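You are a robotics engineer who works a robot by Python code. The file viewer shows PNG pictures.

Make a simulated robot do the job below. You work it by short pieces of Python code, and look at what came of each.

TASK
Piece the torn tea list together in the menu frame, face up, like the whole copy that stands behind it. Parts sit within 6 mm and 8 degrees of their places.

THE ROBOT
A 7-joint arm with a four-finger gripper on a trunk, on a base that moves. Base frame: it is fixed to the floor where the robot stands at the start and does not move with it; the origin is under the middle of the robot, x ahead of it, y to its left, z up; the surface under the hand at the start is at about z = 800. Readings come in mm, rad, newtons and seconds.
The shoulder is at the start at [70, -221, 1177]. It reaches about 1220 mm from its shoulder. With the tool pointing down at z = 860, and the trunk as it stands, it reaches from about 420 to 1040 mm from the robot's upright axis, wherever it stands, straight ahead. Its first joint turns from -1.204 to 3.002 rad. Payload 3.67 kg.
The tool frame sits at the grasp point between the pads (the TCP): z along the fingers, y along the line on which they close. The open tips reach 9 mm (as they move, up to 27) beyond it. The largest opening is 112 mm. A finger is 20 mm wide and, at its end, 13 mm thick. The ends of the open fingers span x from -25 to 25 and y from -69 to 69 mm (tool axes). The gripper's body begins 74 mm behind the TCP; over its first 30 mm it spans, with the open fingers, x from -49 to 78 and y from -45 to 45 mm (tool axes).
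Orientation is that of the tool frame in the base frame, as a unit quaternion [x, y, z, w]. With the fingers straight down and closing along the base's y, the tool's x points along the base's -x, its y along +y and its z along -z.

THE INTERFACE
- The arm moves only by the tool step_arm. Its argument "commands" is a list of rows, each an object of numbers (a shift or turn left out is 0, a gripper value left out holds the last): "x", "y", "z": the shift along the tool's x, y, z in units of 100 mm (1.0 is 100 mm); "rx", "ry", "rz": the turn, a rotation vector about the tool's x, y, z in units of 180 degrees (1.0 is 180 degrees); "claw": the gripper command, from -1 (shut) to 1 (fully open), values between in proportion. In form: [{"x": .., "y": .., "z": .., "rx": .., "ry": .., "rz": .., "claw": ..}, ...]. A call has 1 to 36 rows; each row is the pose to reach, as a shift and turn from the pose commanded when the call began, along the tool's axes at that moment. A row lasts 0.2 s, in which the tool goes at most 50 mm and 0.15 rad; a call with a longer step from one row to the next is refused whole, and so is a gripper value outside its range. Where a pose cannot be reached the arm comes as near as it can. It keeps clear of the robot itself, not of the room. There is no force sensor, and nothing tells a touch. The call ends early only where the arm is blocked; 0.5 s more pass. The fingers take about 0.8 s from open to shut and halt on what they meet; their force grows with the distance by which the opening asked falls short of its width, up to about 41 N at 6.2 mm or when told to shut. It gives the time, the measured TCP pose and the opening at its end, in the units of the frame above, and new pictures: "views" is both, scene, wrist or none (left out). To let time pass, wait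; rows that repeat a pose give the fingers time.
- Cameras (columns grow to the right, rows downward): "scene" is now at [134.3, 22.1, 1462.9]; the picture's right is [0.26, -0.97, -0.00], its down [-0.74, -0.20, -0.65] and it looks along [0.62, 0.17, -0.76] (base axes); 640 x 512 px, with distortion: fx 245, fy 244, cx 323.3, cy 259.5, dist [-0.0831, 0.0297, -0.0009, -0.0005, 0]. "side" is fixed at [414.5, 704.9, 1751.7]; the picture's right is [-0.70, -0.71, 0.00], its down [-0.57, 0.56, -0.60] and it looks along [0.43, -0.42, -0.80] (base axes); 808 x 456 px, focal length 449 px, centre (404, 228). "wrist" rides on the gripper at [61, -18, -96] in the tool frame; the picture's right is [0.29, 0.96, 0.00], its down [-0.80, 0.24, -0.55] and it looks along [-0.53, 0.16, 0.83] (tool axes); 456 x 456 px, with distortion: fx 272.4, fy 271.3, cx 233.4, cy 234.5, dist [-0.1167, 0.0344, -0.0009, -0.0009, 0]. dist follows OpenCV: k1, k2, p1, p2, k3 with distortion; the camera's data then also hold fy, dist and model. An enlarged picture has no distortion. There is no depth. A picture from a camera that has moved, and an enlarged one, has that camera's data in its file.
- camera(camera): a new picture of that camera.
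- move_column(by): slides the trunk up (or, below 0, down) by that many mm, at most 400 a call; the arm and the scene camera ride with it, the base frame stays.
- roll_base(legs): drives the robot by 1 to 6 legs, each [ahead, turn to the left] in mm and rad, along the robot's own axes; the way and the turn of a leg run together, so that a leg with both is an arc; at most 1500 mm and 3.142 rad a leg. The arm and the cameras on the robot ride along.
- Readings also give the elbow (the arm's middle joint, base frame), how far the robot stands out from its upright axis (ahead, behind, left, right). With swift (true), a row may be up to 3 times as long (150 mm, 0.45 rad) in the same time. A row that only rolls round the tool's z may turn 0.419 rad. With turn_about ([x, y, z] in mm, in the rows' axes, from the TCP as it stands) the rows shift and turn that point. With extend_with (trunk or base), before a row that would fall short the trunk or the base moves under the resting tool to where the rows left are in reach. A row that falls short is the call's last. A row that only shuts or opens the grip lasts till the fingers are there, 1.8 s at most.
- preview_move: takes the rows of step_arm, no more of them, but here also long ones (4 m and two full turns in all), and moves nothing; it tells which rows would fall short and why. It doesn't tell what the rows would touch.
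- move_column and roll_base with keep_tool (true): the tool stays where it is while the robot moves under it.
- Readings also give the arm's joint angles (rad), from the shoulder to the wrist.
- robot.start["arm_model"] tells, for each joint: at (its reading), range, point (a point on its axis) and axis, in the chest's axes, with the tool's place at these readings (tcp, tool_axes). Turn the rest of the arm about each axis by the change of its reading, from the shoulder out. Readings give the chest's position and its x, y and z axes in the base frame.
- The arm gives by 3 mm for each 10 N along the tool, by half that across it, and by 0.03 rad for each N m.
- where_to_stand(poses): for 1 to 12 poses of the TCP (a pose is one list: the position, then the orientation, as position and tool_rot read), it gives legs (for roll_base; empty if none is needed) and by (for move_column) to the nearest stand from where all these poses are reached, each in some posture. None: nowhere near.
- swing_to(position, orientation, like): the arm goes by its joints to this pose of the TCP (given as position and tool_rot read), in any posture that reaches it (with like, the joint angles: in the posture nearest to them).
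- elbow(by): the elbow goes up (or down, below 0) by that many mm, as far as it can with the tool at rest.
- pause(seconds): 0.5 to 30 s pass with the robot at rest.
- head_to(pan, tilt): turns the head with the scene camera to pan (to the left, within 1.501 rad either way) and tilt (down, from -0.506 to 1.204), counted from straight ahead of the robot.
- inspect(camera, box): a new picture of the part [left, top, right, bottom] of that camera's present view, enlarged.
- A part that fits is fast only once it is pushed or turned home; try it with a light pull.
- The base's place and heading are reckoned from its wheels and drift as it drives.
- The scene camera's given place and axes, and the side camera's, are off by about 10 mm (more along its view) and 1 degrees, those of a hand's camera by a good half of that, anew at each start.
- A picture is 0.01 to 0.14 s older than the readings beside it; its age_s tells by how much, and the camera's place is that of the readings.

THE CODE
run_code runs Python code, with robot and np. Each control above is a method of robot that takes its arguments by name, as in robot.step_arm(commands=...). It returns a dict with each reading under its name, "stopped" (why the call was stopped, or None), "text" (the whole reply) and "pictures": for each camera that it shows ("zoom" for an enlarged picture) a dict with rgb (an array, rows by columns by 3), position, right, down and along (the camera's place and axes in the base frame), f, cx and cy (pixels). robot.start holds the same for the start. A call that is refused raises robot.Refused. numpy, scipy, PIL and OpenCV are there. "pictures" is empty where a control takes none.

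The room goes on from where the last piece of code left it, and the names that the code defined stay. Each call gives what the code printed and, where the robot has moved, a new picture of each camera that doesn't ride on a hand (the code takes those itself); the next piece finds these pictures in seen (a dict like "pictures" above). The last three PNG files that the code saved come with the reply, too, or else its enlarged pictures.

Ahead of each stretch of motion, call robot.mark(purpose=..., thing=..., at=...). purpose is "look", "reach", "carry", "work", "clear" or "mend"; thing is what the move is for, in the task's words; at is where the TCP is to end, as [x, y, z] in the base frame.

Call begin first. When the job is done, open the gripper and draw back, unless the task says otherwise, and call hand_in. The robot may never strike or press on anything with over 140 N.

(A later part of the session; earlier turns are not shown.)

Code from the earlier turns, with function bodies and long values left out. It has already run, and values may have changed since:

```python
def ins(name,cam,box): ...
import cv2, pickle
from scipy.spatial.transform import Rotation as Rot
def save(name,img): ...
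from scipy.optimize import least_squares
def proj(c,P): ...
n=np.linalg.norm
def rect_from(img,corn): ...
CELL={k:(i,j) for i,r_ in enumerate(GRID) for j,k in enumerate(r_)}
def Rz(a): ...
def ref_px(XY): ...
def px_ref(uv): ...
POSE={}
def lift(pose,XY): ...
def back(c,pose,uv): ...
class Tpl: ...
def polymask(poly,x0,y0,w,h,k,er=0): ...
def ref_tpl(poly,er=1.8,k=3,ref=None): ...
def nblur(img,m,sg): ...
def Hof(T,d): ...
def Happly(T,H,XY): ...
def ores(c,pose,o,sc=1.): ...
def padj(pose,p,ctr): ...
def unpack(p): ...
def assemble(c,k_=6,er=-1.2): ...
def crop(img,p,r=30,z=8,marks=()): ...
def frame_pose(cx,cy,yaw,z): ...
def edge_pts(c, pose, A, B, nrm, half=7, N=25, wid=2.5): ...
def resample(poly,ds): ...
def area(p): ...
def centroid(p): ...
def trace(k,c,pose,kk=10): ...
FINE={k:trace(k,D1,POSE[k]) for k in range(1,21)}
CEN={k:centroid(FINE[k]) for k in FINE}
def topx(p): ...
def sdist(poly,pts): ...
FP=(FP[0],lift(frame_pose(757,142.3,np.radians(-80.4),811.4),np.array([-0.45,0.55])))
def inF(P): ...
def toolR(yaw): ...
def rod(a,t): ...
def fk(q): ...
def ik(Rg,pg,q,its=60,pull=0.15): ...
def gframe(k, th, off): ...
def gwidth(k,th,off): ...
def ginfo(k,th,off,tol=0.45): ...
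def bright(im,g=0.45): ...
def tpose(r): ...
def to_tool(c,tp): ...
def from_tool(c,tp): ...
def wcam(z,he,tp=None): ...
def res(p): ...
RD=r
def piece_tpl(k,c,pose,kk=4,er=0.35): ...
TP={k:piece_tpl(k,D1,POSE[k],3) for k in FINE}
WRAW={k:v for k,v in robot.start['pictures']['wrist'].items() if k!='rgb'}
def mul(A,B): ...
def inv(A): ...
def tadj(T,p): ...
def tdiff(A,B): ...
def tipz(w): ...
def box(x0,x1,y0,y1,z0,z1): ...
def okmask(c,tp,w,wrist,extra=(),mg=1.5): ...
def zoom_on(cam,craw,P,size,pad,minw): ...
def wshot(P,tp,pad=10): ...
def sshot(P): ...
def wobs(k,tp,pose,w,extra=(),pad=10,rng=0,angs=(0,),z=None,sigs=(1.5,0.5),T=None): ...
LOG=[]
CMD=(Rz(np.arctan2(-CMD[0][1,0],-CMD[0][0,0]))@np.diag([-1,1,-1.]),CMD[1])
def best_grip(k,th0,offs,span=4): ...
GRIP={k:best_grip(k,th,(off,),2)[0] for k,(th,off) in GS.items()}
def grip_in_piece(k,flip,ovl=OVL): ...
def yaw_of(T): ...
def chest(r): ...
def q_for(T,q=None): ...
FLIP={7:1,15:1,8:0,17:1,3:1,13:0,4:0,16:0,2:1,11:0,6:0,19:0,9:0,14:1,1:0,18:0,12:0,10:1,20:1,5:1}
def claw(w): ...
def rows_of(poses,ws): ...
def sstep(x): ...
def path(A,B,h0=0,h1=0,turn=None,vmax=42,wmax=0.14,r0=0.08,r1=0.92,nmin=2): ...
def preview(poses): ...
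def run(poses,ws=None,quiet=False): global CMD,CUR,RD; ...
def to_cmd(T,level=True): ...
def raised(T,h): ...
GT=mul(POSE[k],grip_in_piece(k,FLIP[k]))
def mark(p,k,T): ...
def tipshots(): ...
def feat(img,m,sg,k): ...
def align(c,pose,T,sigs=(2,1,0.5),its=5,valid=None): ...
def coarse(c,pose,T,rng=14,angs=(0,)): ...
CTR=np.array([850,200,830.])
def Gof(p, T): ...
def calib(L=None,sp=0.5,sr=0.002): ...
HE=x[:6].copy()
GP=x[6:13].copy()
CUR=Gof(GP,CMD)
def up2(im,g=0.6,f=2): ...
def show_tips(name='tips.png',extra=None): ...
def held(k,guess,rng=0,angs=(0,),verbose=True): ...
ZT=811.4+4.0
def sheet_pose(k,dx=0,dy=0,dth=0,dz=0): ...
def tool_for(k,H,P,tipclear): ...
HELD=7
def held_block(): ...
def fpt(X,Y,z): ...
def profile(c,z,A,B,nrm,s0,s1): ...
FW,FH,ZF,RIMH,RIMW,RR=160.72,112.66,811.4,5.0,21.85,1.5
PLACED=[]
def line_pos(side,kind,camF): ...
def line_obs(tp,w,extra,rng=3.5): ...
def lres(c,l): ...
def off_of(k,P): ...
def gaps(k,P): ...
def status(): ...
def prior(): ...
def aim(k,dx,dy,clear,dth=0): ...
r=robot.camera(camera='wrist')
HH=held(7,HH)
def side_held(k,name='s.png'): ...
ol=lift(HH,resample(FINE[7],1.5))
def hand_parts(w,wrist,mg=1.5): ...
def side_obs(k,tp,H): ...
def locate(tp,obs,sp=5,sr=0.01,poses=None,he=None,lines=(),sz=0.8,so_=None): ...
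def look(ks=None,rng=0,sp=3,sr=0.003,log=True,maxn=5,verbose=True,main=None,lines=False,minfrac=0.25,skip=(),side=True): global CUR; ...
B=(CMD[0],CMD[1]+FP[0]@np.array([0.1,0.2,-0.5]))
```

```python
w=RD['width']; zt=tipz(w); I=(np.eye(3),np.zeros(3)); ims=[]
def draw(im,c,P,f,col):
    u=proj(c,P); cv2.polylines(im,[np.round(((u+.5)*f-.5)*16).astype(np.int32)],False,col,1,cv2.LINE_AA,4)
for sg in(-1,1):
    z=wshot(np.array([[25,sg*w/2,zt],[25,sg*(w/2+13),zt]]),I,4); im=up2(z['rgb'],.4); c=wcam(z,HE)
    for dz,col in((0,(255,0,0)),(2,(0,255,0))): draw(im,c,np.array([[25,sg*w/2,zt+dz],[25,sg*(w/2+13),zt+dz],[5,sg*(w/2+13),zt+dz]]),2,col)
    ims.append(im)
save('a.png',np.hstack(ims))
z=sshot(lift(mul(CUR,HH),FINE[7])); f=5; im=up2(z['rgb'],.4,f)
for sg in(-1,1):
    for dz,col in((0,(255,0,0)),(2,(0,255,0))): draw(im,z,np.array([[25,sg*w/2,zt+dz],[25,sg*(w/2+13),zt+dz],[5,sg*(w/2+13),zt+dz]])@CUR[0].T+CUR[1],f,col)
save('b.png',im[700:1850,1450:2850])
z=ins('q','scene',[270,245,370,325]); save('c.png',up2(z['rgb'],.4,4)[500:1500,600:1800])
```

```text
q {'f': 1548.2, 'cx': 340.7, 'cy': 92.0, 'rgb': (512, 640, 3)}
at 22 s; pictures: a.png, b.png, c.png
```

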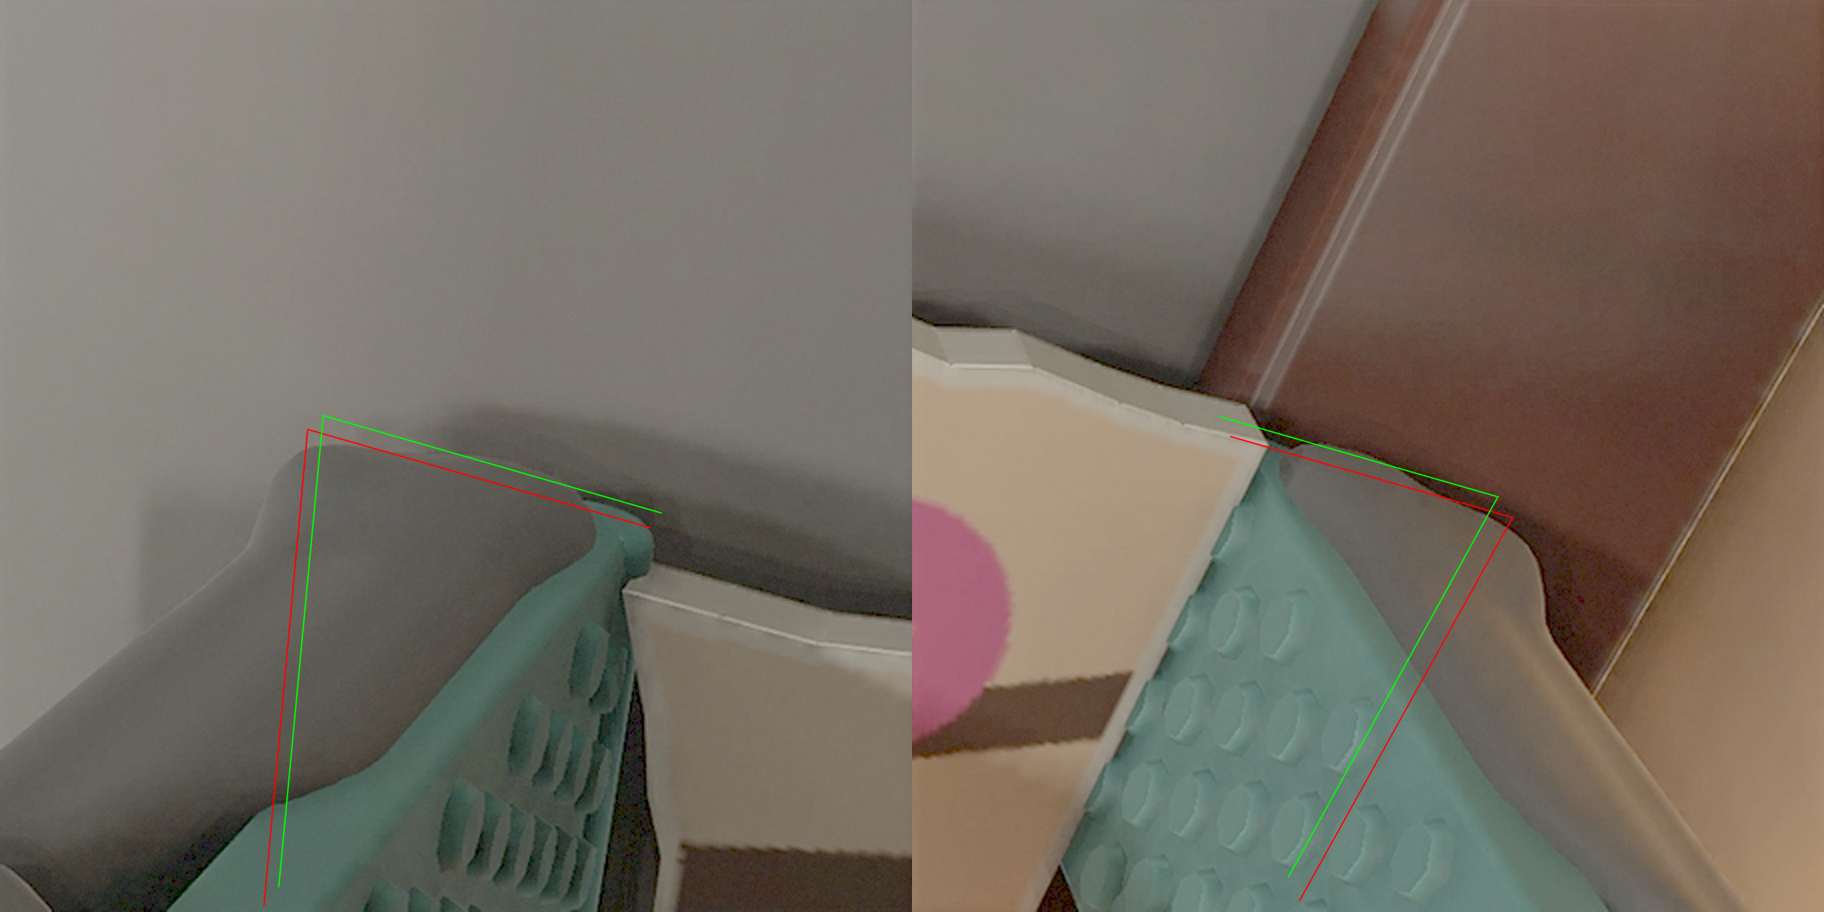

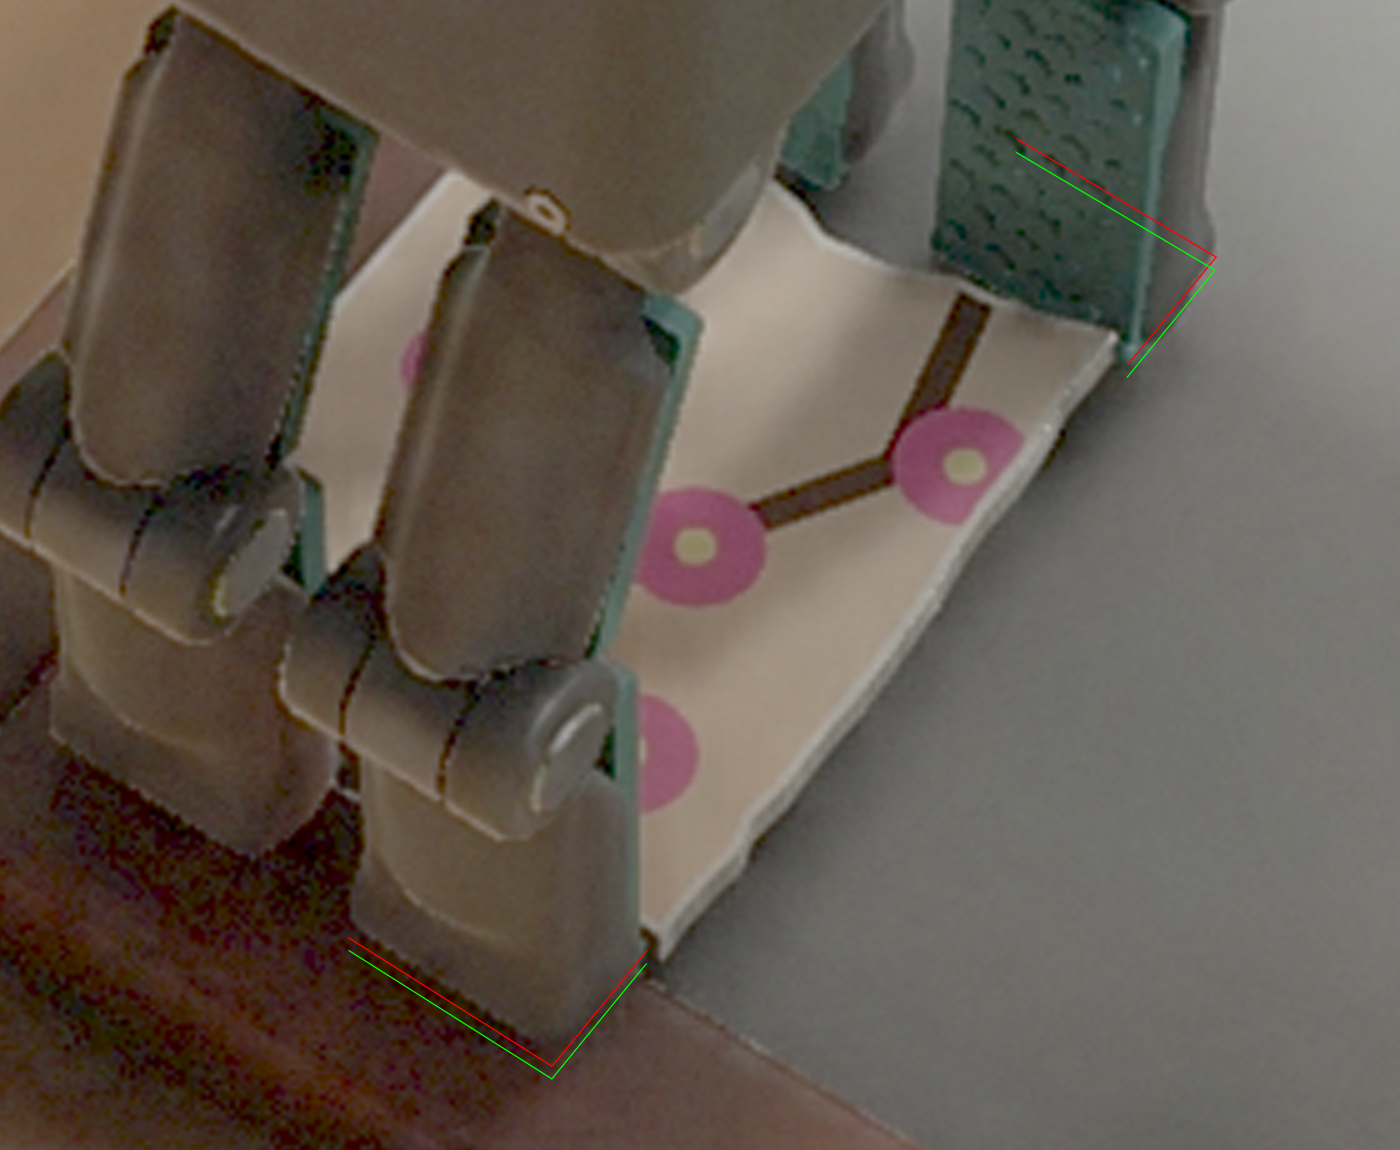

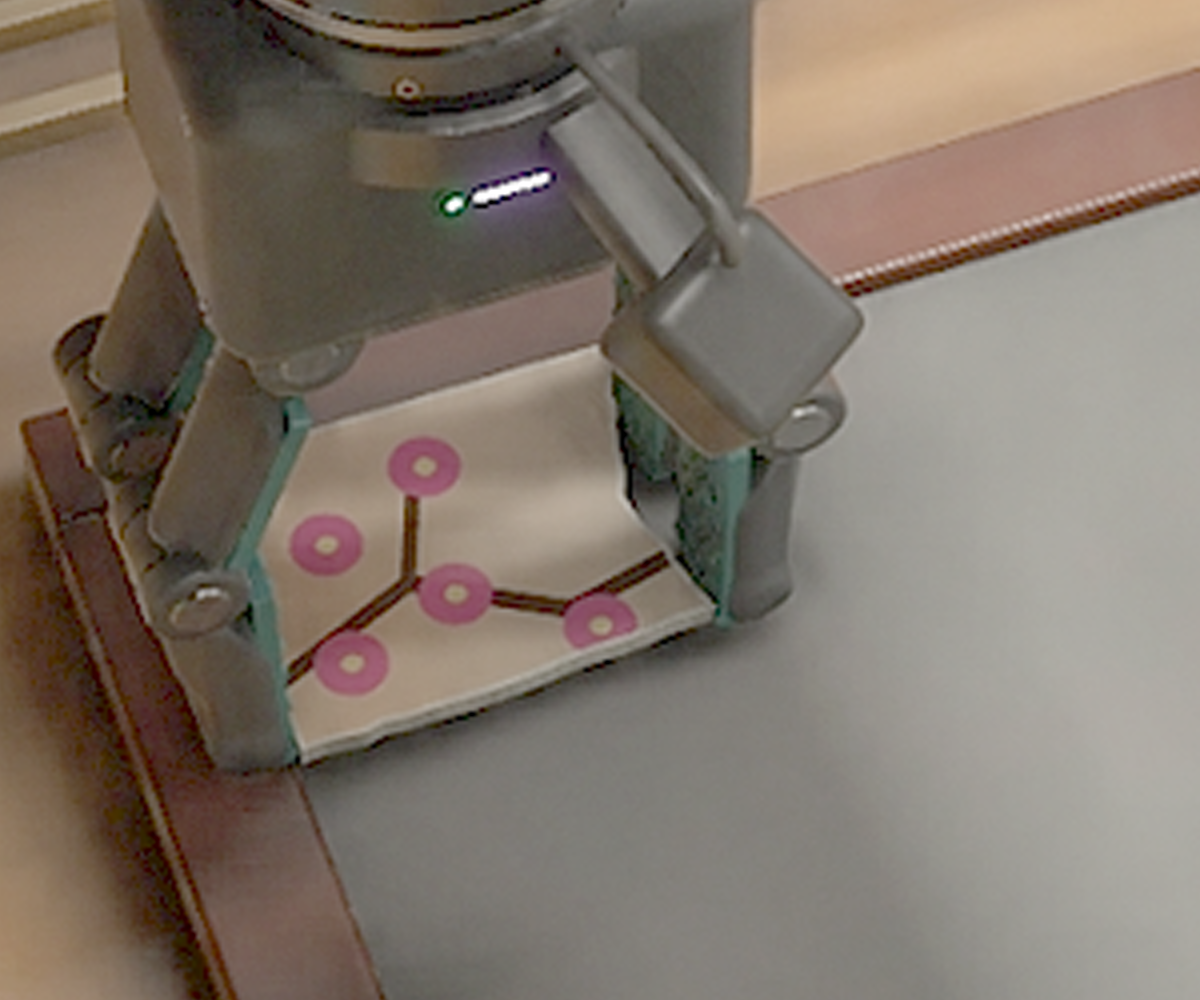

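```python
def release(k,dw=7):
    global HELD
    mark('clear',k,CMD); P=mul(CUR,HH); o=off_of(k,P); POSE[k]=sheet_pose(k,o[0],o[1],np.radians(o[3]))
    run([CMD],RD['width']+dw); HELD=None; PLACED.append(k)
def check(k,rng=3):
    """pose of a just released piece, from the hand camera (and the side camera if it sees it)"""
    look(lines=True,skip=(k,),log=False,verbose=False)
    o=wobs(k,CUR,POSE[k],RD['width'],rng=rng); P0_=POSE[k]; c=wcam(o['z'],HE,CUR)
    so=least_squares(lambda p:np.r_[ores(c,padj(P0_,p,CEN[k]),o),p[3:5]/0.05],np.zeros(6),x_scale=[1,1,1,.02,.02,.02]); P=padj(P0_,so.x,CEN[k])
    sb=side_obs(k,CUR,mul(inv(CUR),P))
    if sb is not None and sb['fit']>.8:
        so=least_squares(lambda p:np.r_[ores(c,padj(P0_,p,CEN[k]),o),ores(sb['z'],padj(P0_,p,CEN[k]),sb)/2,p[3:5]/0.05],so.x,x_scale=[1,1,1,.02,.02,.02]); P=padj(P0_,so.x,CEN[k])
    zz=lift(P,FINE[k])[:,2]-ZT; of=off_of(k,P)
    print('placed',k,'fit',round(o['fit'],2),'side',None if sb is None else round(sb['fit'],2),'off',of.round(2),'face z',zz.min().round(2),zz.max().round(2),'gaps',gaps(k,P))
    POSE[k]=sheet_pose(k,of[0],of[1],np.radians(of[3])) if zz.max()-zz.min()<1.8 else P
    save('w.png',up2(robot.camera(camera='wrist')['pictures']['wrist']['rgb'],.7)); return P
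release(7); P=check(7); print(tdiff(CUR,Gof(GP,CMD)).round(4))
```

```text
rows 1 t 22.3 stopped None w 75.3 read-cmd [-1.5  0.8  0.2] [ 0.0078  0.0027 -0.0018] q [2.051, 0.346, -0.157, 2.039, 0.33, 0.017, -0.319] chest z 1349.3
placed 7 fit 0.94 side 0.97 off [-0.98  0.56 -0.03  0.03] face z -0.2 0.14 gaps {'L': 0.31, 'T': 0.26}
[-1.0367  1.342   0.5015  0.0036 -0.0001 -0.0028]
at 22 s; pictures: scene, side, w.png
```

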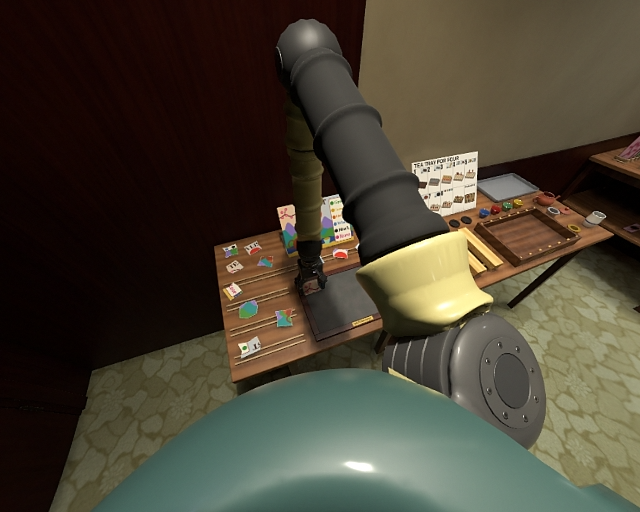

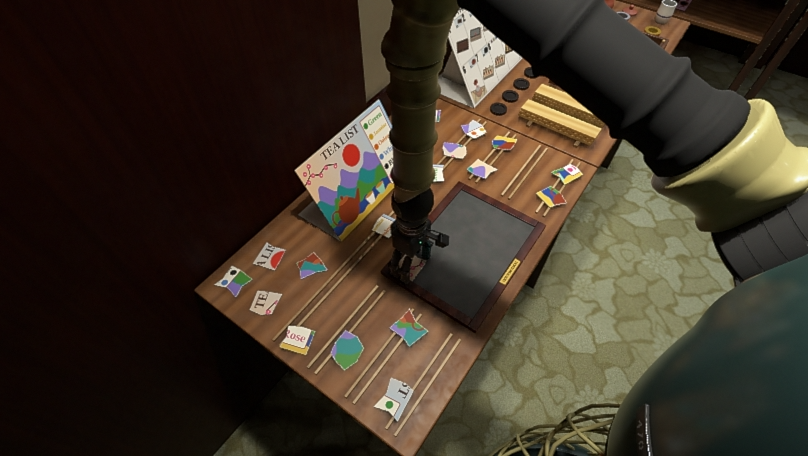

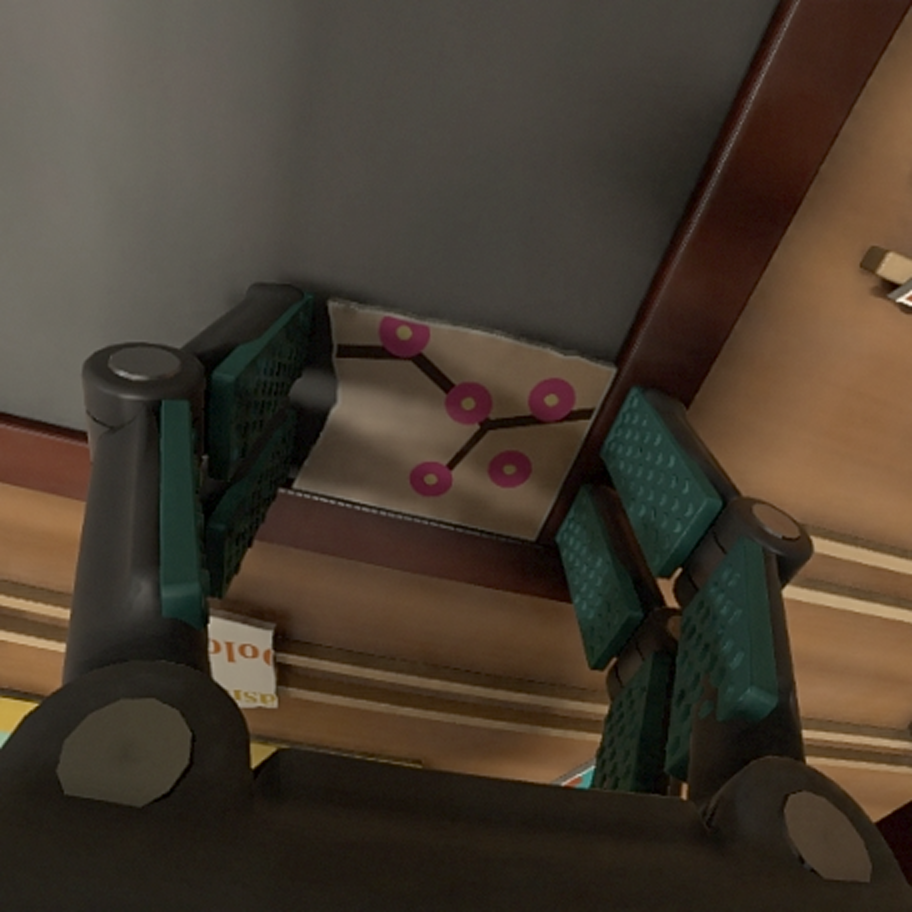

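```python
EXT=2.0; OVL=0.8
def setgrip(k,th,off,flip,span=2):
    GRIP[k]=best_grip(k,th,(off,),span)[0]; FLIP[k]=flip; g=GRIP[k]
    A=mul(POSE[k],grip_in_piece(k,flip)); B=mul(FP,grip_in_piece(k,flip))
    tips=inF(box(-25,25,-g['w']/2-16,g['w']/2+16,0,0)@B[0].T+B[1])
    print(k,'th %.1f off %d w %.1f stab %.0f cover %.0f'%(np.degrees(g['th']),g['off'],g['w'],g['stab'],g['cover']),np.round(g['A']),np.round(g['B']),'yaw %.0f -> %.0f'%(np.degrees(yaw_of(A)),np.degrees(yaw_of(B))),'rim clearance',(FW-np.abs(tips[:,0]).max()).round(1),(FH-np.abs(tips[:,1]).max()).round(1))
def goal_cmd(T):
    """commanded pose for a far pose, by the overall calibration"""
    R=Rot.from_rotvec(GP[3:6]).as_matrix(); p=CTR+R.T@(T[1]-CTR-GP[:3])/(1+GP[6]); return (toolR(yaw_of(T)-GP[5]),p)
def grasp_pose(k,ovl=None): return mul(POSE[k],grip_in_piece(k,FLIP[k],OVL if ovl is None else ovl))
def approach(k,h=16,turn=None,h0=60,h1=55,wo=11,tilt=False):
    global GT
    GT=grasp_pose(k); B=goal_cmd(raised(GT,h))
    if tilt: B=(Rz(-GP[5])@GT[0],B[1])
    Pth=path(CMD,B,h0,h1,turn=turn,wmax=0.14); t=preview(Pth)
    if 'every row' not in t: print(t); raise RuntimeError('reach')
    w=GRIP[k]['w']+wo
    if abs(w-RD['width'])<3.5: w=None if RD['width']>GRIP[k]['w']+8 else RD['width']+3.6
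    mark('reach',k,goal_cmd(GT)); run(Pth,[None]*3+[w]*(len(Pth)-3))
    look(main=k,rng=5); print('  to grip',tdiff(GT,CUR)[:3].round(2),tdiff(GT,CUR)[3:].round(4))
def blank(): save('x.png',np.zeros((8,8,3)))
setgrip(15,92,-3,1)
approach(15); blank()
```

```text
15 th 92.2 off -3 w 57.8 stab 20 cover 22 [-25.  25.] [-13.  -5.] yaw 6 -> 102 rim clearance 1.9 40.6
rows 13 t 26.1 stopped None w 69.0 read-cmd [-3.1  3.1  2.5] [-0.002  -0.0001 -0.0046] q [2.239, 0.846, -0.571, 1.723, 0.108, -0.271, -0.63] chest z 1348.9
look [(15, 0.92, 1.0, 21.2), (13, 0.99, 0.97, 5.0), (11, 0.95, 1.0, 9.3), (14, 0.97, 0.51, 19.1)] []
  corr [-1.26  1.09  1.92] sd [0.07 0.06 0.1 ] off cmd [-3.38  2.23  1.92] [-0.0005  0.0007 -0.0018]
  to grip [  3.38  -2.23 -17.92] [-0.0005 -0.0031  0.0018]
at 26 s; pictures: scene, side, x.png
```

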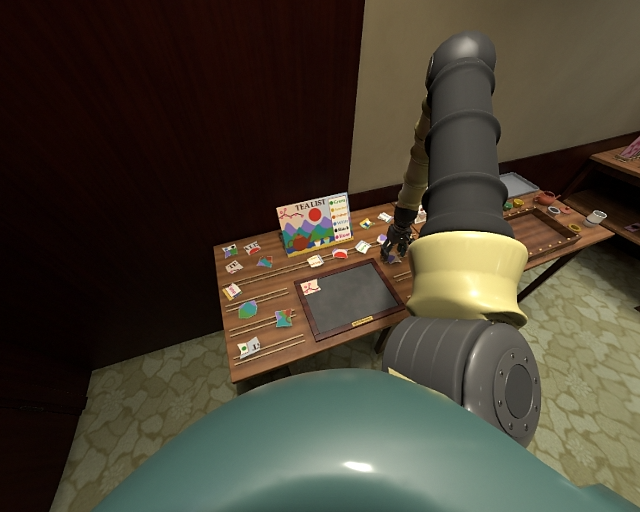

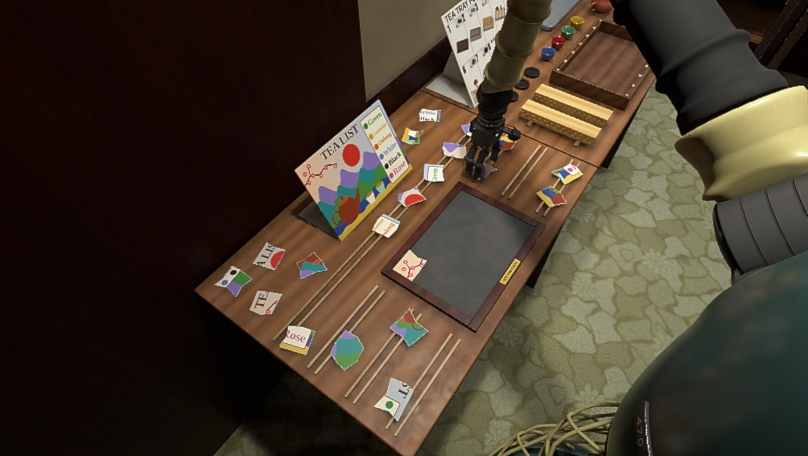

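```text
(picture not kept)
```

```python
print([(o['k'],(o['z']['position']-RD['position']).round(1),o['z']['age_s']) for o in LOG[-1]['obs']])
LOG.pop(); obs=look(main=15,rng=5); print('  to grip',tdiff(GT,CUR)[:3].round(2),tdiff(GT,CUR)[3:].round(4))
print([(o['k'],(o['z']['position']-RD['position']).round(1),o['z']['age_s']) for o in obs])
for o in obs: print(o['k'],(back(wcam(o['z'],HE,CUR),POSE[o['k']],o['uv'])-o['XY']).round(2).ravel())
save('w.png',up2(robot.camera(camera='wrist')['pictures']['wrist']['rgb'],.7))
```

```text
[(15, array([-59.1, -26.1,  96.9]), 0.05), (13, array([-59.1, -26.1,  96.9]), 0.05), (11, array([-59.1, -26.1,  96.9]), 0.05), (14, array([-59.1, -26.1,  96.9]), 0.05)]
look [(15, 0.92, 1.0, 21.2), (13, 0.99, 0.97, 5.0), (11, 0.95, 1.0, 9.2), (14, 0.97, 0.51, 19.0)] []
  corr [-0.   -0.    1.92] sd [0.07 0.06 0.1 ] off cmd [-3.39  2.23  1.92] [-0.0005  0.0007 -0.0018]
  to grip [  3.39  -2.23 -17.92] [-0.0005 -0.003   0.0018]
[(15, array([-59.1, -26.1,  96.9]), 0.05), (13, array([-59.1, -26.1,  96.9]), 0.05), (11, array([-59.1, -26.1,  96.9]), 0.05), (14, array([-59.1, -26.1,  96.9]), 0.05)]
15 [ 0.01  0.19 -0.12  0.45 -2.83  0.29  2.77 -1.22]
13 [-0.1   0.02  0.08 -0.07 -0.16 -0.11  0.08  0.31]
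11 [-0.09 -0.44 -0.26 -0.12  0.03  0.17  0.18  0.27]
14 [-1.32  0.62  0.31  0.28 -0.28 -1.64 -0.08 -0.32]
at 26 s; pictures: w.png
```

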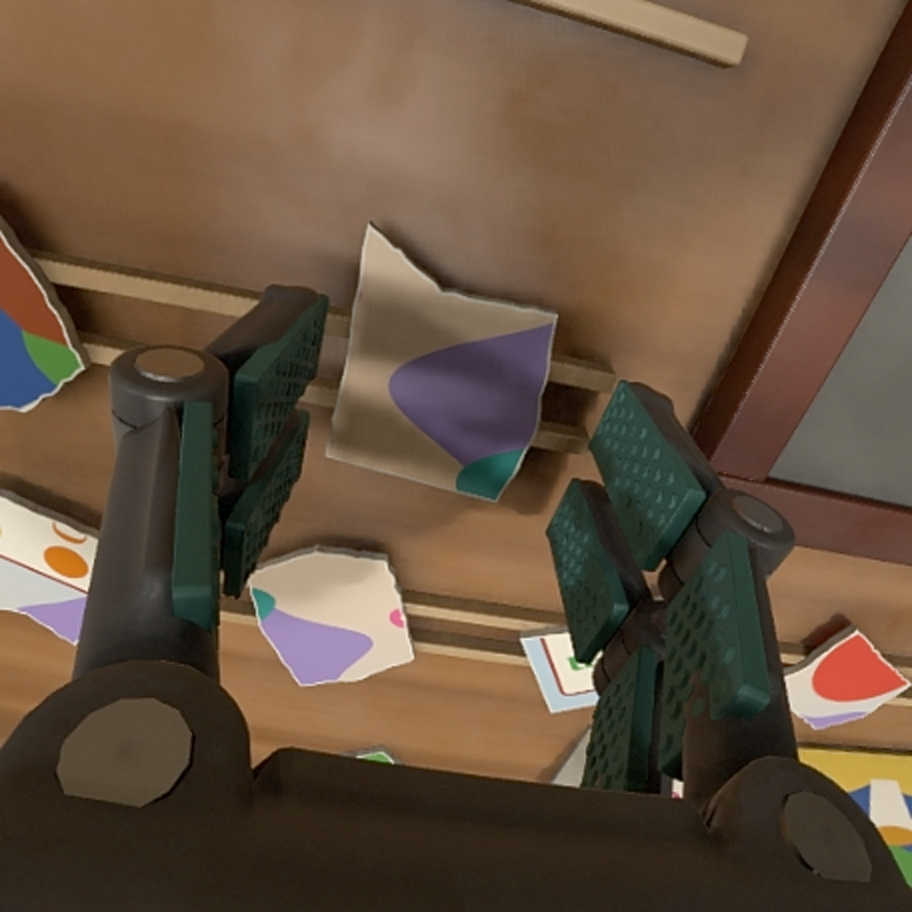

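```python
def edge_model(k):
    p=resample(FINE[k],0.25); t1=p-np.roll(p,5,0); t2=np.roll(p,-5,0)-p; t=t1+t2; t/=n(t,axis=1,keepdims=True)
    good=(t1*t2).sum(1)/n(t1,axis=1)/n(t2,axis=1)>0.93; idx=np.arange(0,len(p),6); idx=idx[good[idx]]
    return p[idx],np.c_[t[idx,1],-t[idx,0]]
for k_ in TP: TP[k_].edges=edge_model(k_); TP[k_].id=k_
def align(c,pose,T,sigs=(2,1,0.5),its=5,valid=None,use_edges=True):
    d=np.zeros(8); q=T.XY-T.c
    if not hasattr(T,'B'): T.B=np.stack([(Happly(T,Hof(T,np.eye(8)[i]*.1),T.XY)-T.XY)/.1 for i in range(8)],-1).astype(np.float32)
    B=T.B; cc=T.ctrl-T.c
    Gm=np.zeros((8,4)); Gm[0::2,0]=1; Gm[1::2,1]=1; Gm[0::2,2]=-cc[:,1]/30; Gm[1::2,2]=cc[:,0]/30; Gm[:,3]=cc.ravel()/30
    Pn=np.eye(8)-Gm@np.linalg.pinv(Gm); hh,ww=c['rgb'].shape[:2]
    u=proj(c,lift(pose,T.c+np.array([[0,0],[1,0],[0,1.]]))); ppm=np.sqrt(abs(np.linalg.det(u[1:]-u[0])))
    src=c['rgb'].astype(np.float32); lb=np.log(src[...,2]*.7+src[...,1]*.3+8)
    if ppm>2.5: src=cv2.GaussianBlur(src,(0,0),0.2*ppm)
    EP=None
    if use_edges and hasattr(T,'edges'):
        EP,EN=T.edges; cp=(c['position']-pose[1])@pose[0]; g=((cp[:2]-EP)*EN).sum(1)<-0.03*abs(cp[2])
        if T.id in PLACED:   # only borders with no neighbour or rim beside them
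            o_=EP+EN*3; g&=(np.abs(o_[:,0])<159)&(np.abs(o_[:,1])<111)
            for j in PLACED:
                if j!=T.id and max(abs(CELL[j][0]-CELL[T.id][0]),abs(CELL[j][1]-CELL[T.id][1]))<=1: g&=sdist(FINE[j],o_)>1
        u=proj(c,lift(pose,EP-EN*c.get('edge_in',0))); g&=(u[:,0]>8)&(u[:,1]>8)&(u[:,0]<ww-9)&(u[:,1]<hh-9)
        if c.get('ok') is not None: g[g]=c['ok'][u[g,1].astype(int),u[g,0].astype(int)]>0
        EP,EN=EP[g],EN[g]
        if len(EP)<4: EP=None
        else: EB=np.einsum('ni,nij->nj',EN,np.stack([(Happly(T,Hof(T,np.eye(8)[i]*.1),EP)-EP)/.1 for i in range(8)],-1))
    ne=0; erms=0
    for si,sg in enumerate(sigs):
        for it in range(its):
            H=Hof(T,d); uv=proj(c,lift(pose,Happly(T,H,T.XY))).astype(np.float32)
            m=(T.mask>0)&(uv[...,0]>2)&(uv[...,1]>2)&(uv[...,0]<ww-3)&(uv[...,1]<hh-3)
            if c.get('ok') is not None: m&=cv2.remap(c['ok'],uv[...,0],uv[...,1],cv2.INTER_NEAREST)>0
            if m.sum()<0.15*(T.mask>0).sum(): return None
            I=feat(cv2.remap(src,uv[...,0],uv[...,1],cv2.INTER_LINEAR),m,sg,T.k); Tb=feat(T.img,m,sg,T.k)
            A=np.c_[Tb[m]/50,np.ones(m.sum()),q[m]/30]; lam=np.diag([1,1,1,0,0,0])*1e-4*m.sum()
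            th=np.linalg.solve(A.T@A+lam,A.T@I[m]); r=I[m]-A@th
            sc=max(1.5*np.median(np.abs(r)),1.5); w=1/np.sqrt(1+(np.linalg.norm(r,axis=1)/(5*sc))**2)
            Aw=A*w[:,None]; th=np.linalg.solve(Aw.T@Aw+lam,Aw.T@(I[m]*w[:,None])); r=I[m]-A@th
            Fm=0.5*(I+Tb@(th[:3]/50)); gy,gx=np.gradient(Fm,axis=(0,1)); gx=gx[m]*T.k; gy=-gy[m]*T.k
            Bm=B[m]; J=(gx[:,:,None]*Bm[:,None,0,:]+gy[:,:,None]*Bm[:,None,1,:])*w[:,None,None]
            Jf=J.reshape(len(J),-1); Jf=Jf-Aw@np.linalg.solve(Aw.T@Aw+lam,Aw.T@Jf); J=Jf.reshape(-1,8)
            wt=1/((r*w[:,None])**2).mean()/(4*np.pi*(sg*T.k)**2*3); N=J.T@J*wt; gr=J.T@(r*w[:,None]).ravel()*wt
            if EP is not None:
                rg=0.8+1.3*sg; sv=np.arange(-rg,rg,0.08); tg_=np.c_[-EN[:,1],EN[:,0]]
                XY=EP[:,None,None]+sv[None,:,None,None]*EN[:,None,None]+np.linspace(-.6,.6,4)[None,None,:,None]*tg_[:,None,None]
                u=proj(c,lift(pose,Happly(T,H,XY))).astype(np.float32).reshape(len(EP),-1,2)
                pr=cv2.remap(lb,u[...,0],u[...,1],cv2.INTER_LINEAR).reshape(len(EP),len(sv),4).mean(2); g=-np.gradient(cv2.GaussianBlur(pr,(13,1),1.8),axis=1)
                i=g.argmax(1); pk=g.max(1); ok=(i>1)&(i<len(sv)-2)&(pk>0.025); e=sv[i]; we=ok/(1+(e/(0.25+0.5*(sg-.5)*(1+3/(1+it))))**2)/0.3**2
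                N=N+EB.T@(EB*we[:,None]); gr=gr-EB.T@(we*e); ne=int(ok.sum()); erms=float(np.median(np.abs(e[ok]))) if ne else 0
            reg=Pn/(0.15 if si==0 and len(sigs)>1 else 0.6)**2
            st=-np.linalg.solve(N+reg+1e-4*np.eye(8),gr+reg@d); d+=np.clip(st,-2*sg-.5,2*sg+.5)
            if np.abs(st).max()<0.02: break
    fit=1-(r**2).sum()/((I[m]-I[m].mean(0))**2).sum()
    Cv=np.linalg.inv(N+1e-4*np.eye(8))+np.eye(8)*0.07**2
    return dict(uv=proj(c,lift(pose,T.ctrl+d.reshape(4,2))),XY=T.ctrl,L=np.linalg.cholesky(np.linalg.inv(Cv)).T,fit=fit,d=d,frac=m.sum()/(T.mask>0).sum(),sd=np.sqrt(np.diag(Cv)),ne=ne,erms=erms)
def wobs(k,tp,pose,w,extra=(),pad=10,rng=0,angs=(0,),z=None,sigs=(1.5,0.5),T=None):
    T=T or TP[k]
    if z is None: z=wshot(lift(pose,FINE[k]),tp,pad)
    if z is None: return None
    c=wcam(z,HE,tp); c['ok']=okmask(c,tp,w,True,extra)
    if n((lift(pose,CEN[k])-tp[1])[:2])<20: c['edge_in']=4.5
    if rng: mx,pose=coarse(c,pose,T,rng,angs)
    o=align(c,pose,T,sigs=sigs)
    if o is None: return None
    o['z']=z; o['k']=k; return o
def side_obs(k,tp,H):
    P=mul(tp,H); z=sshot(lift(P,FINE[k])); z['ok']=okmask(z,tp,RD['width'],False,mg=2)
    o=align(z,P,TP[k],sigs=(1.2,.5),use_edges=False)
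    if o is not None: o['z']=z; o['k']=k
    return o
def overlay(o,pose,tp,f=2):
    c=wcam(o['z'],HE,tp); im=up2(c['rgb'],.6,f)
    for u in proj(c,lift(pose,resample(FINE[o['k']],1.))): cv2.circle(im,(int(round(f*(u[0]+.5)-.5)),int(round(f*(u[1]+.5)-.5))),1,(255,0,0),-1)
    return im
LOG.pop(); obs=look(main=15,rng=5); print('  to grip',tdiff(GT,CUR)[:3].round(2),tdiff(GT,CUR)[3:].round(4))
for o in obs: print(o['k'],o['ne'],round(o['erms'],2),(back(wcam(o['z'],HE,CUR),POSE[o['k']],o['uv'])-o['XY']).round(2).ravel())
save('o.png',np.hstack([overlay(o,POSE[o['k']],CUR) for o in obs[:2]]))
```

```text
look [(15, 0.92, 1.0, 6.8), (13, 0.99, 0.97, 4.6), (11, 0.95, 1.0, 7.5), (14, 0.97, 0.52, 16.6)] []
  corr [-0.07  0.06  1.94] sd [0.07 0.04 0.1 ] off cmd [-3.46  2.29  1.94] [-0.0007  0.0005 -0.0023]
  to grip [  3.46  -2.29 -17.94] [-0.0003 -0.0028  0.0023]
15 116 0.12 [-0.   -0.05 -0.    0.24 -1.06  0.05  0.11 -0.02]
13 69 0.09 [-0.08  0.07  0.07 -0.08 -0.08 -0.08  0.06  0.32]
11 60 0.15 [-0.06 -0.36 -0.26 -0.15  0.02  0.16  0.16  0.26]
14 4 0.01 [-1.1   0.64  0.32  0.25 -0.25 -1.44  0.12 -0.46]
at 26 s; pictures: o.png
```

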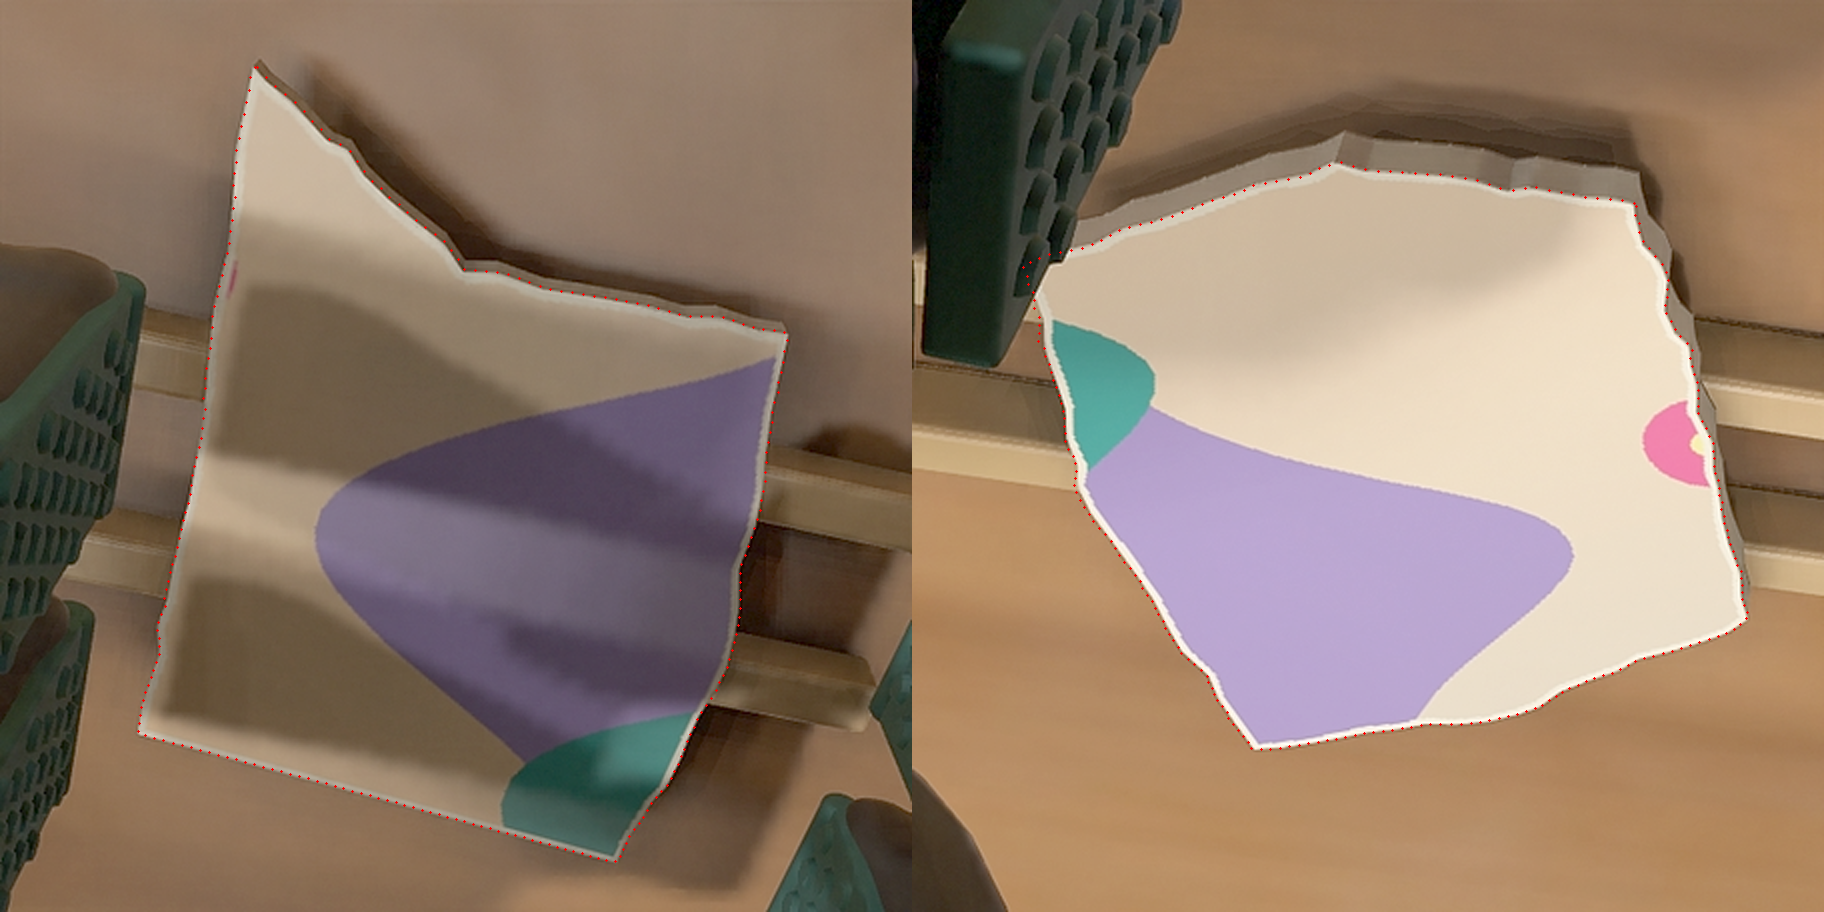

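```python
def hand_parts(w,wrist,mg=1.5):
    zt=tipz(w); h=w/2; P=[]
    for sg in(-1,1):
        for x0,x1 in((5,25),(-25,-5)):
            P.append(box(x0-mg,x1+mg,h-mg,h+14+mg,zt-45,zt+mg*.5)*[1,sg,1])
            kn=box(x0-mg,x1+mg,h-mg,h+21+mg,zt-62,zt-42)
            P.append(np.vstack([kn,box(x0,x1,13,34,-80,-72)])*[1,sg,1])
    if not wrist: P+=[box(-36,36,-46,46,-150,-75),box(52,84,-36,0,-120,-82),box(30,60,-26,-10,-125,-100),box(-45,45,-45,45,-330,-150)]
    return P
def descend(k,level=True):
    B=to_cmd(GT,level); run(path(CMD,B,vmax=12))
    look(main=k,rng=3,maxn=3); e=tdiff(GT,CUR); print('  to grip',e[:3].round(2),e[3:].round(4),'in tool',(e[:3]@CUR[0]).round(2))
descend(15); blank()
```

```text
rows 4 t 27.4 stopped None w 69.0 read-cmd [-2.5  1.6  1.3] [ 0.      0.     -0.0048] q [2.194, 0.867, -0.534, 1.688, 0.103, -0.269, -0.628] chest z 1348.8
look [(15, 0.95, 1.0, 5.6), (13, 0.99, 0.46, 4.5), (11, 1.0, 0.38, 12.8)] []
  corr [ 1.83 -1.52  0.08] sd [0.08 0.04 0.11] off cmd [-1.64  0.76  0.08] [ 0.0011 -0.0001 -0.0047]
  to grip [-1.8   1.55  1.87] [-0.0021 -0.0022  0.0024] in tool [ 1.64  1.72 -1.87]
at 27 s; pictures: scene, side, x.png
```

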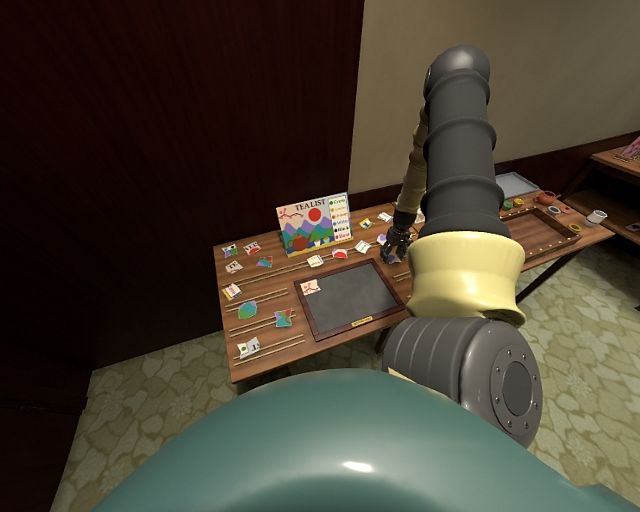

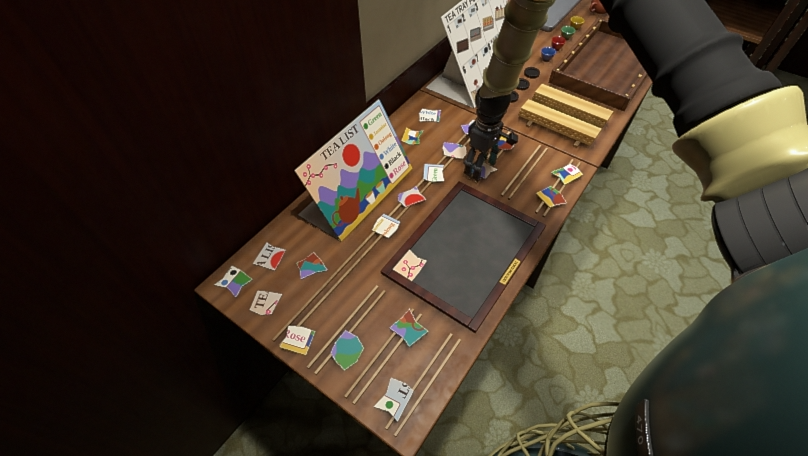

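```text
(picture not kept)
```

```python
def nudge(B,nrow=3):
    P=path(CMD,B,nmin=2); run(P+[B]*(nrow-len(P)) if nrow>len(P) else P)
run(path(CMD,to_cmd(GT),nmin=3))
look(main=15,rng=3,maxn=3); e=tdiff(GT,CUR); print('  to grip',e[:3].round(2),e[3:].round(4),'in tool',(e[:3]@CUR[0]).round(2))
def close(k,sq=2.5):
    global HH,HELD
    H0=mul(inv(CUR),POSE[k]); run([CMD],GRIP[k]['w']-sq); HH=held(k,H0,rng=4,angs=(-3,0,3)); HELD=k
    ol=lift(HH,resample(FINE[k],1.5)); show_tips(extra=np.vstack([ol]))
if abs(e[2])<0.5: close(15)
else: blank()
```

```text
rows 3 t 28.7 stopped None w 69.0 read-cmd [-0.9 -1.1 -1. ] [0.0018 0.0041 0.0008] q [2.192, 0.873, -0.532, 1.682, 0.099, -0.274, -0.635] chest z 1347.5
look [(15, 0.96, 1.0, 6.4), (13, 0.99, 0.44, 4.4), (11, 1.0, 0.37, 12.6)] []
  corr [ 0.83 -1.87 -1.67] sd [0.09 0.04 0.12] off cmd [-0.81 -1.11 -1.67] [0.0021 0.0016 0.0007]
  to grip [-0.83  1.86  1.75] [-0.0031 -0.0039 -0.0054] in tool [ 0.63  1.94 -1.75]
at 29 s; pictures: scene, side, x.png
```

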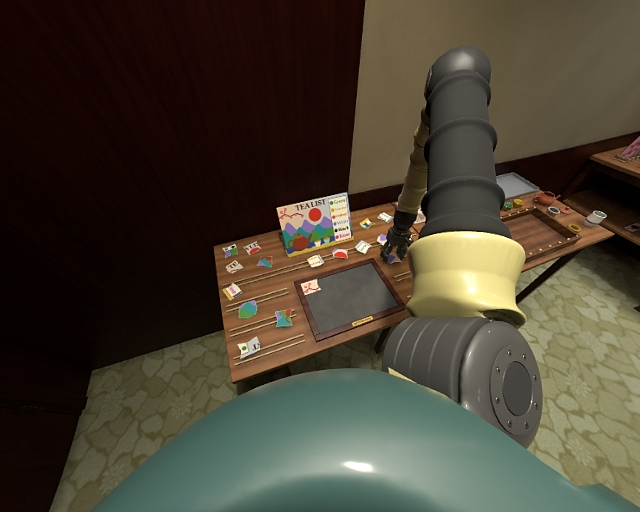

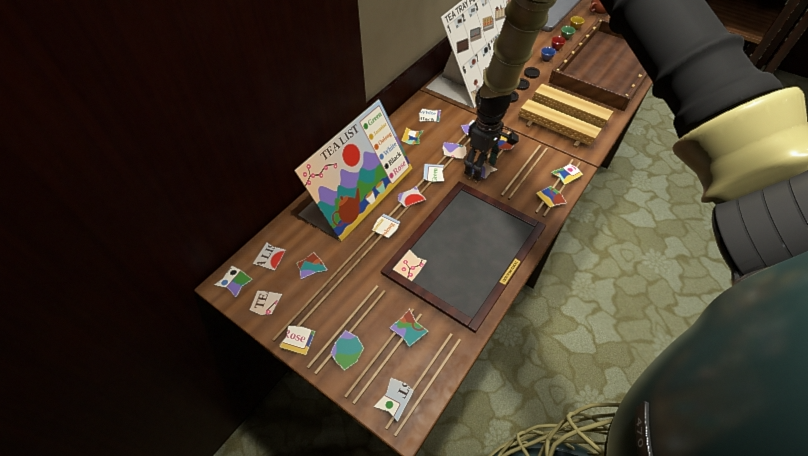

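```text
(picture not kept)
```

```python
r=robot.pause(seconds=1.0); RD=r; print(r['time'],tdiff(tpose(r),CMD).round(4),r['joint angles'],r['chest position'],r['trunk travel left (down, up)'])
look(main=15,rng=3,maxn=2); e=tdiff(GT,CUR); print('  to grip',e[:3].round(2),e[3:].round(4),'in tool',(e[:3]@CUR[0]).round(2)); blank()
```

```text
29.7 [-1.7021 -0.8261  0.3812  0.0018  0.0041  0.0008] [2.19, 0.873, -0.532, 1.681, 0.099, -0.276, -0.635] [143.2, 337.3, 1348.4] [-796.0, 44.0]
look [(15, 0.95, 1.0, 6.6), (13, 0.99, 0.42, 3.0)] []
  corr [-0.54  1.12 -0.67] sd [0.1  0.08 0.18] off cmd [-1.35  0.01 -0.67] [-0.0033  0.0017  0.0002]
  to grip [-0.29  0.74  0.75] [ 0.0023 -0.0041 -0.0049] in tool [ 0.21  0.77 -0.75]
at 30 s; pictures: scene, side, x.png
```

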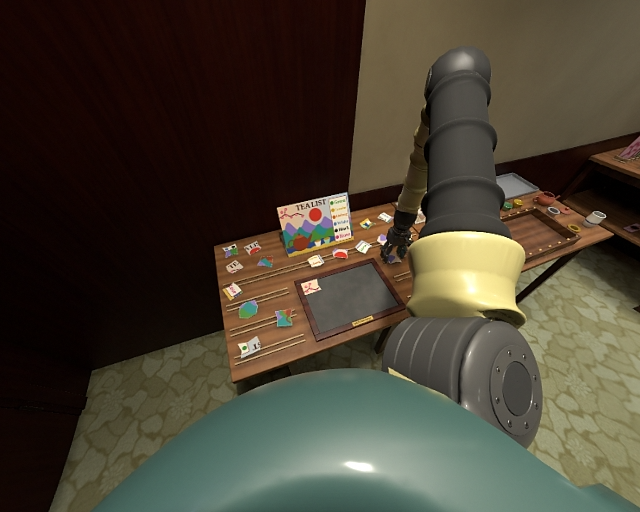

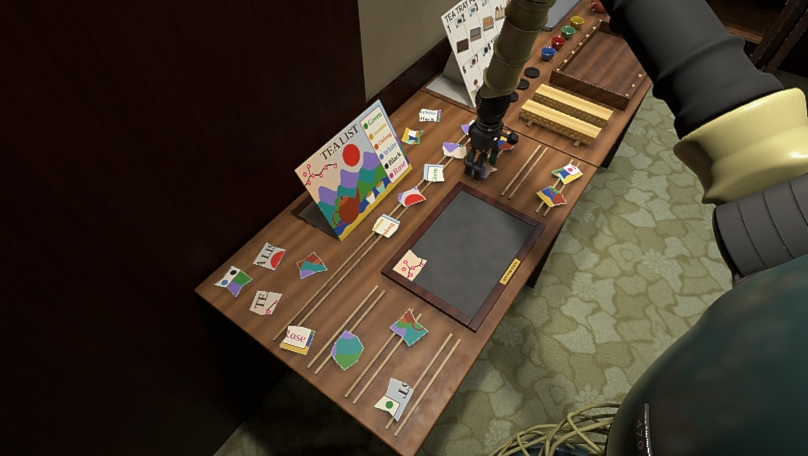

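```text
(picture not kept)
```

```python
for l in LOG[-4:]:
    g=Gof(GP,l['cmd']); print('cmd',l['cmd'][1].round(2),'read-cmd',tdiff(l['rd'],l['cmd']).round(4))
    for ks in([15],[15,13],[15,13,11]):
        ob=[o for o in l['obs'] if o['k'] in ks]
        t,so=locate(g,ob,5,0.003,sz=5); print('   ',ks,tdiff(t,g)[:3].round(2),tdiff(t,g)[3:].round(4),'abs',t[1].round(2))
A_,B_=LOG[-2]['obs'][0]['z'],LOG[-1]['obs'][0]['z']; print(A_['f'],A_['cx'],A_['cy'],B_['f'],B_['cx'],B_['cy'])
save('o.png',np.hstack([overlay(l['obs'][0],POSE[15],l['cur']) for l in LOG[-2:]]))
```

```text
cmd [916.14 -94.35 849.89] read-cmd [-3.1429  3.146   2.5074 -0.002  -0.0001 -0.0046]
    [15] [-3.69  2.32  2.17] [-0.0016 -0.0007 -0.0042] abs [906.81 -95.84 853.66]
    [15, 13] [-3.56  2.27  2.24] [-0.0011  0.002  -0.0022] abs [906.94 -95.89 853.72]
    [15, 13, 11] [-3.47  2.28  1.83] [-0.0004 -0.0004 -0.0023] abs [907.04 -95.88 853.31]
cmd [919.61 -96.61 831.95] read-cmd [-2.5142  1.6138  1.3497  0.      0.     -0.0048]
    [15] [-1.68  0.85  0.07] [-0.001  -0.002  -0.0038] abs [912.27 -99.62 833.61]
    [15, 13] [-1.63  0.87  0.12] [-0.003   0.0001 -0.0053] abs [912.31 -99.59 833.66]
    [15, 13, 11] [-1.64  0.76  0.08] [ 0.0011 -0.0001 -0.0047] abs [912.3  -99.71 833.62]
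cmd [917.8  -95.07 833.82] read-cmd [-0.9021 -1.1261 -1.0188  0.0018  0.0041  0.0008]
    [15] [-0.87 -0.95 -1.71] [-0.0022 -0.0021  0.0007] abs [911.28 -99.87 833.7 ]
    [15, 13] [-0.76 -0.96 -1.71] [-0.0025  0.0014  0.    ] abs [911.38 -99.87 833.7 ]
    [15, 13, 11] [-0.8  -1.11 -1.7 ] [0.0022 0.0015 0.0007] abs [ 911.35 -100.02  833.71]
cmd [917.8  -95.07 833.82] read-cmd [-1.7021 -0.8261  0.3812  0.0018  0.0041  0.0008]
    [15] [-1.48 -0.01 -0.68] [-0.002  -0.0027  0.0008] abs [910.67 -98.92 834.73]
    [15, 13] [-1.34  0.02 -0.7 ] [-0.0033  0.0015  0.0002] abs [910.81 -98.9  834.71]
    [15, 13, 11] [-1.34  0.02 -0.7 ] [-0.0033  0.0015  0.0002] abs [910.81 -98.9  834.71]
682.2 236.6 345.0 686.0 243.2 347.0
at 30 s; pictures: o.png
```

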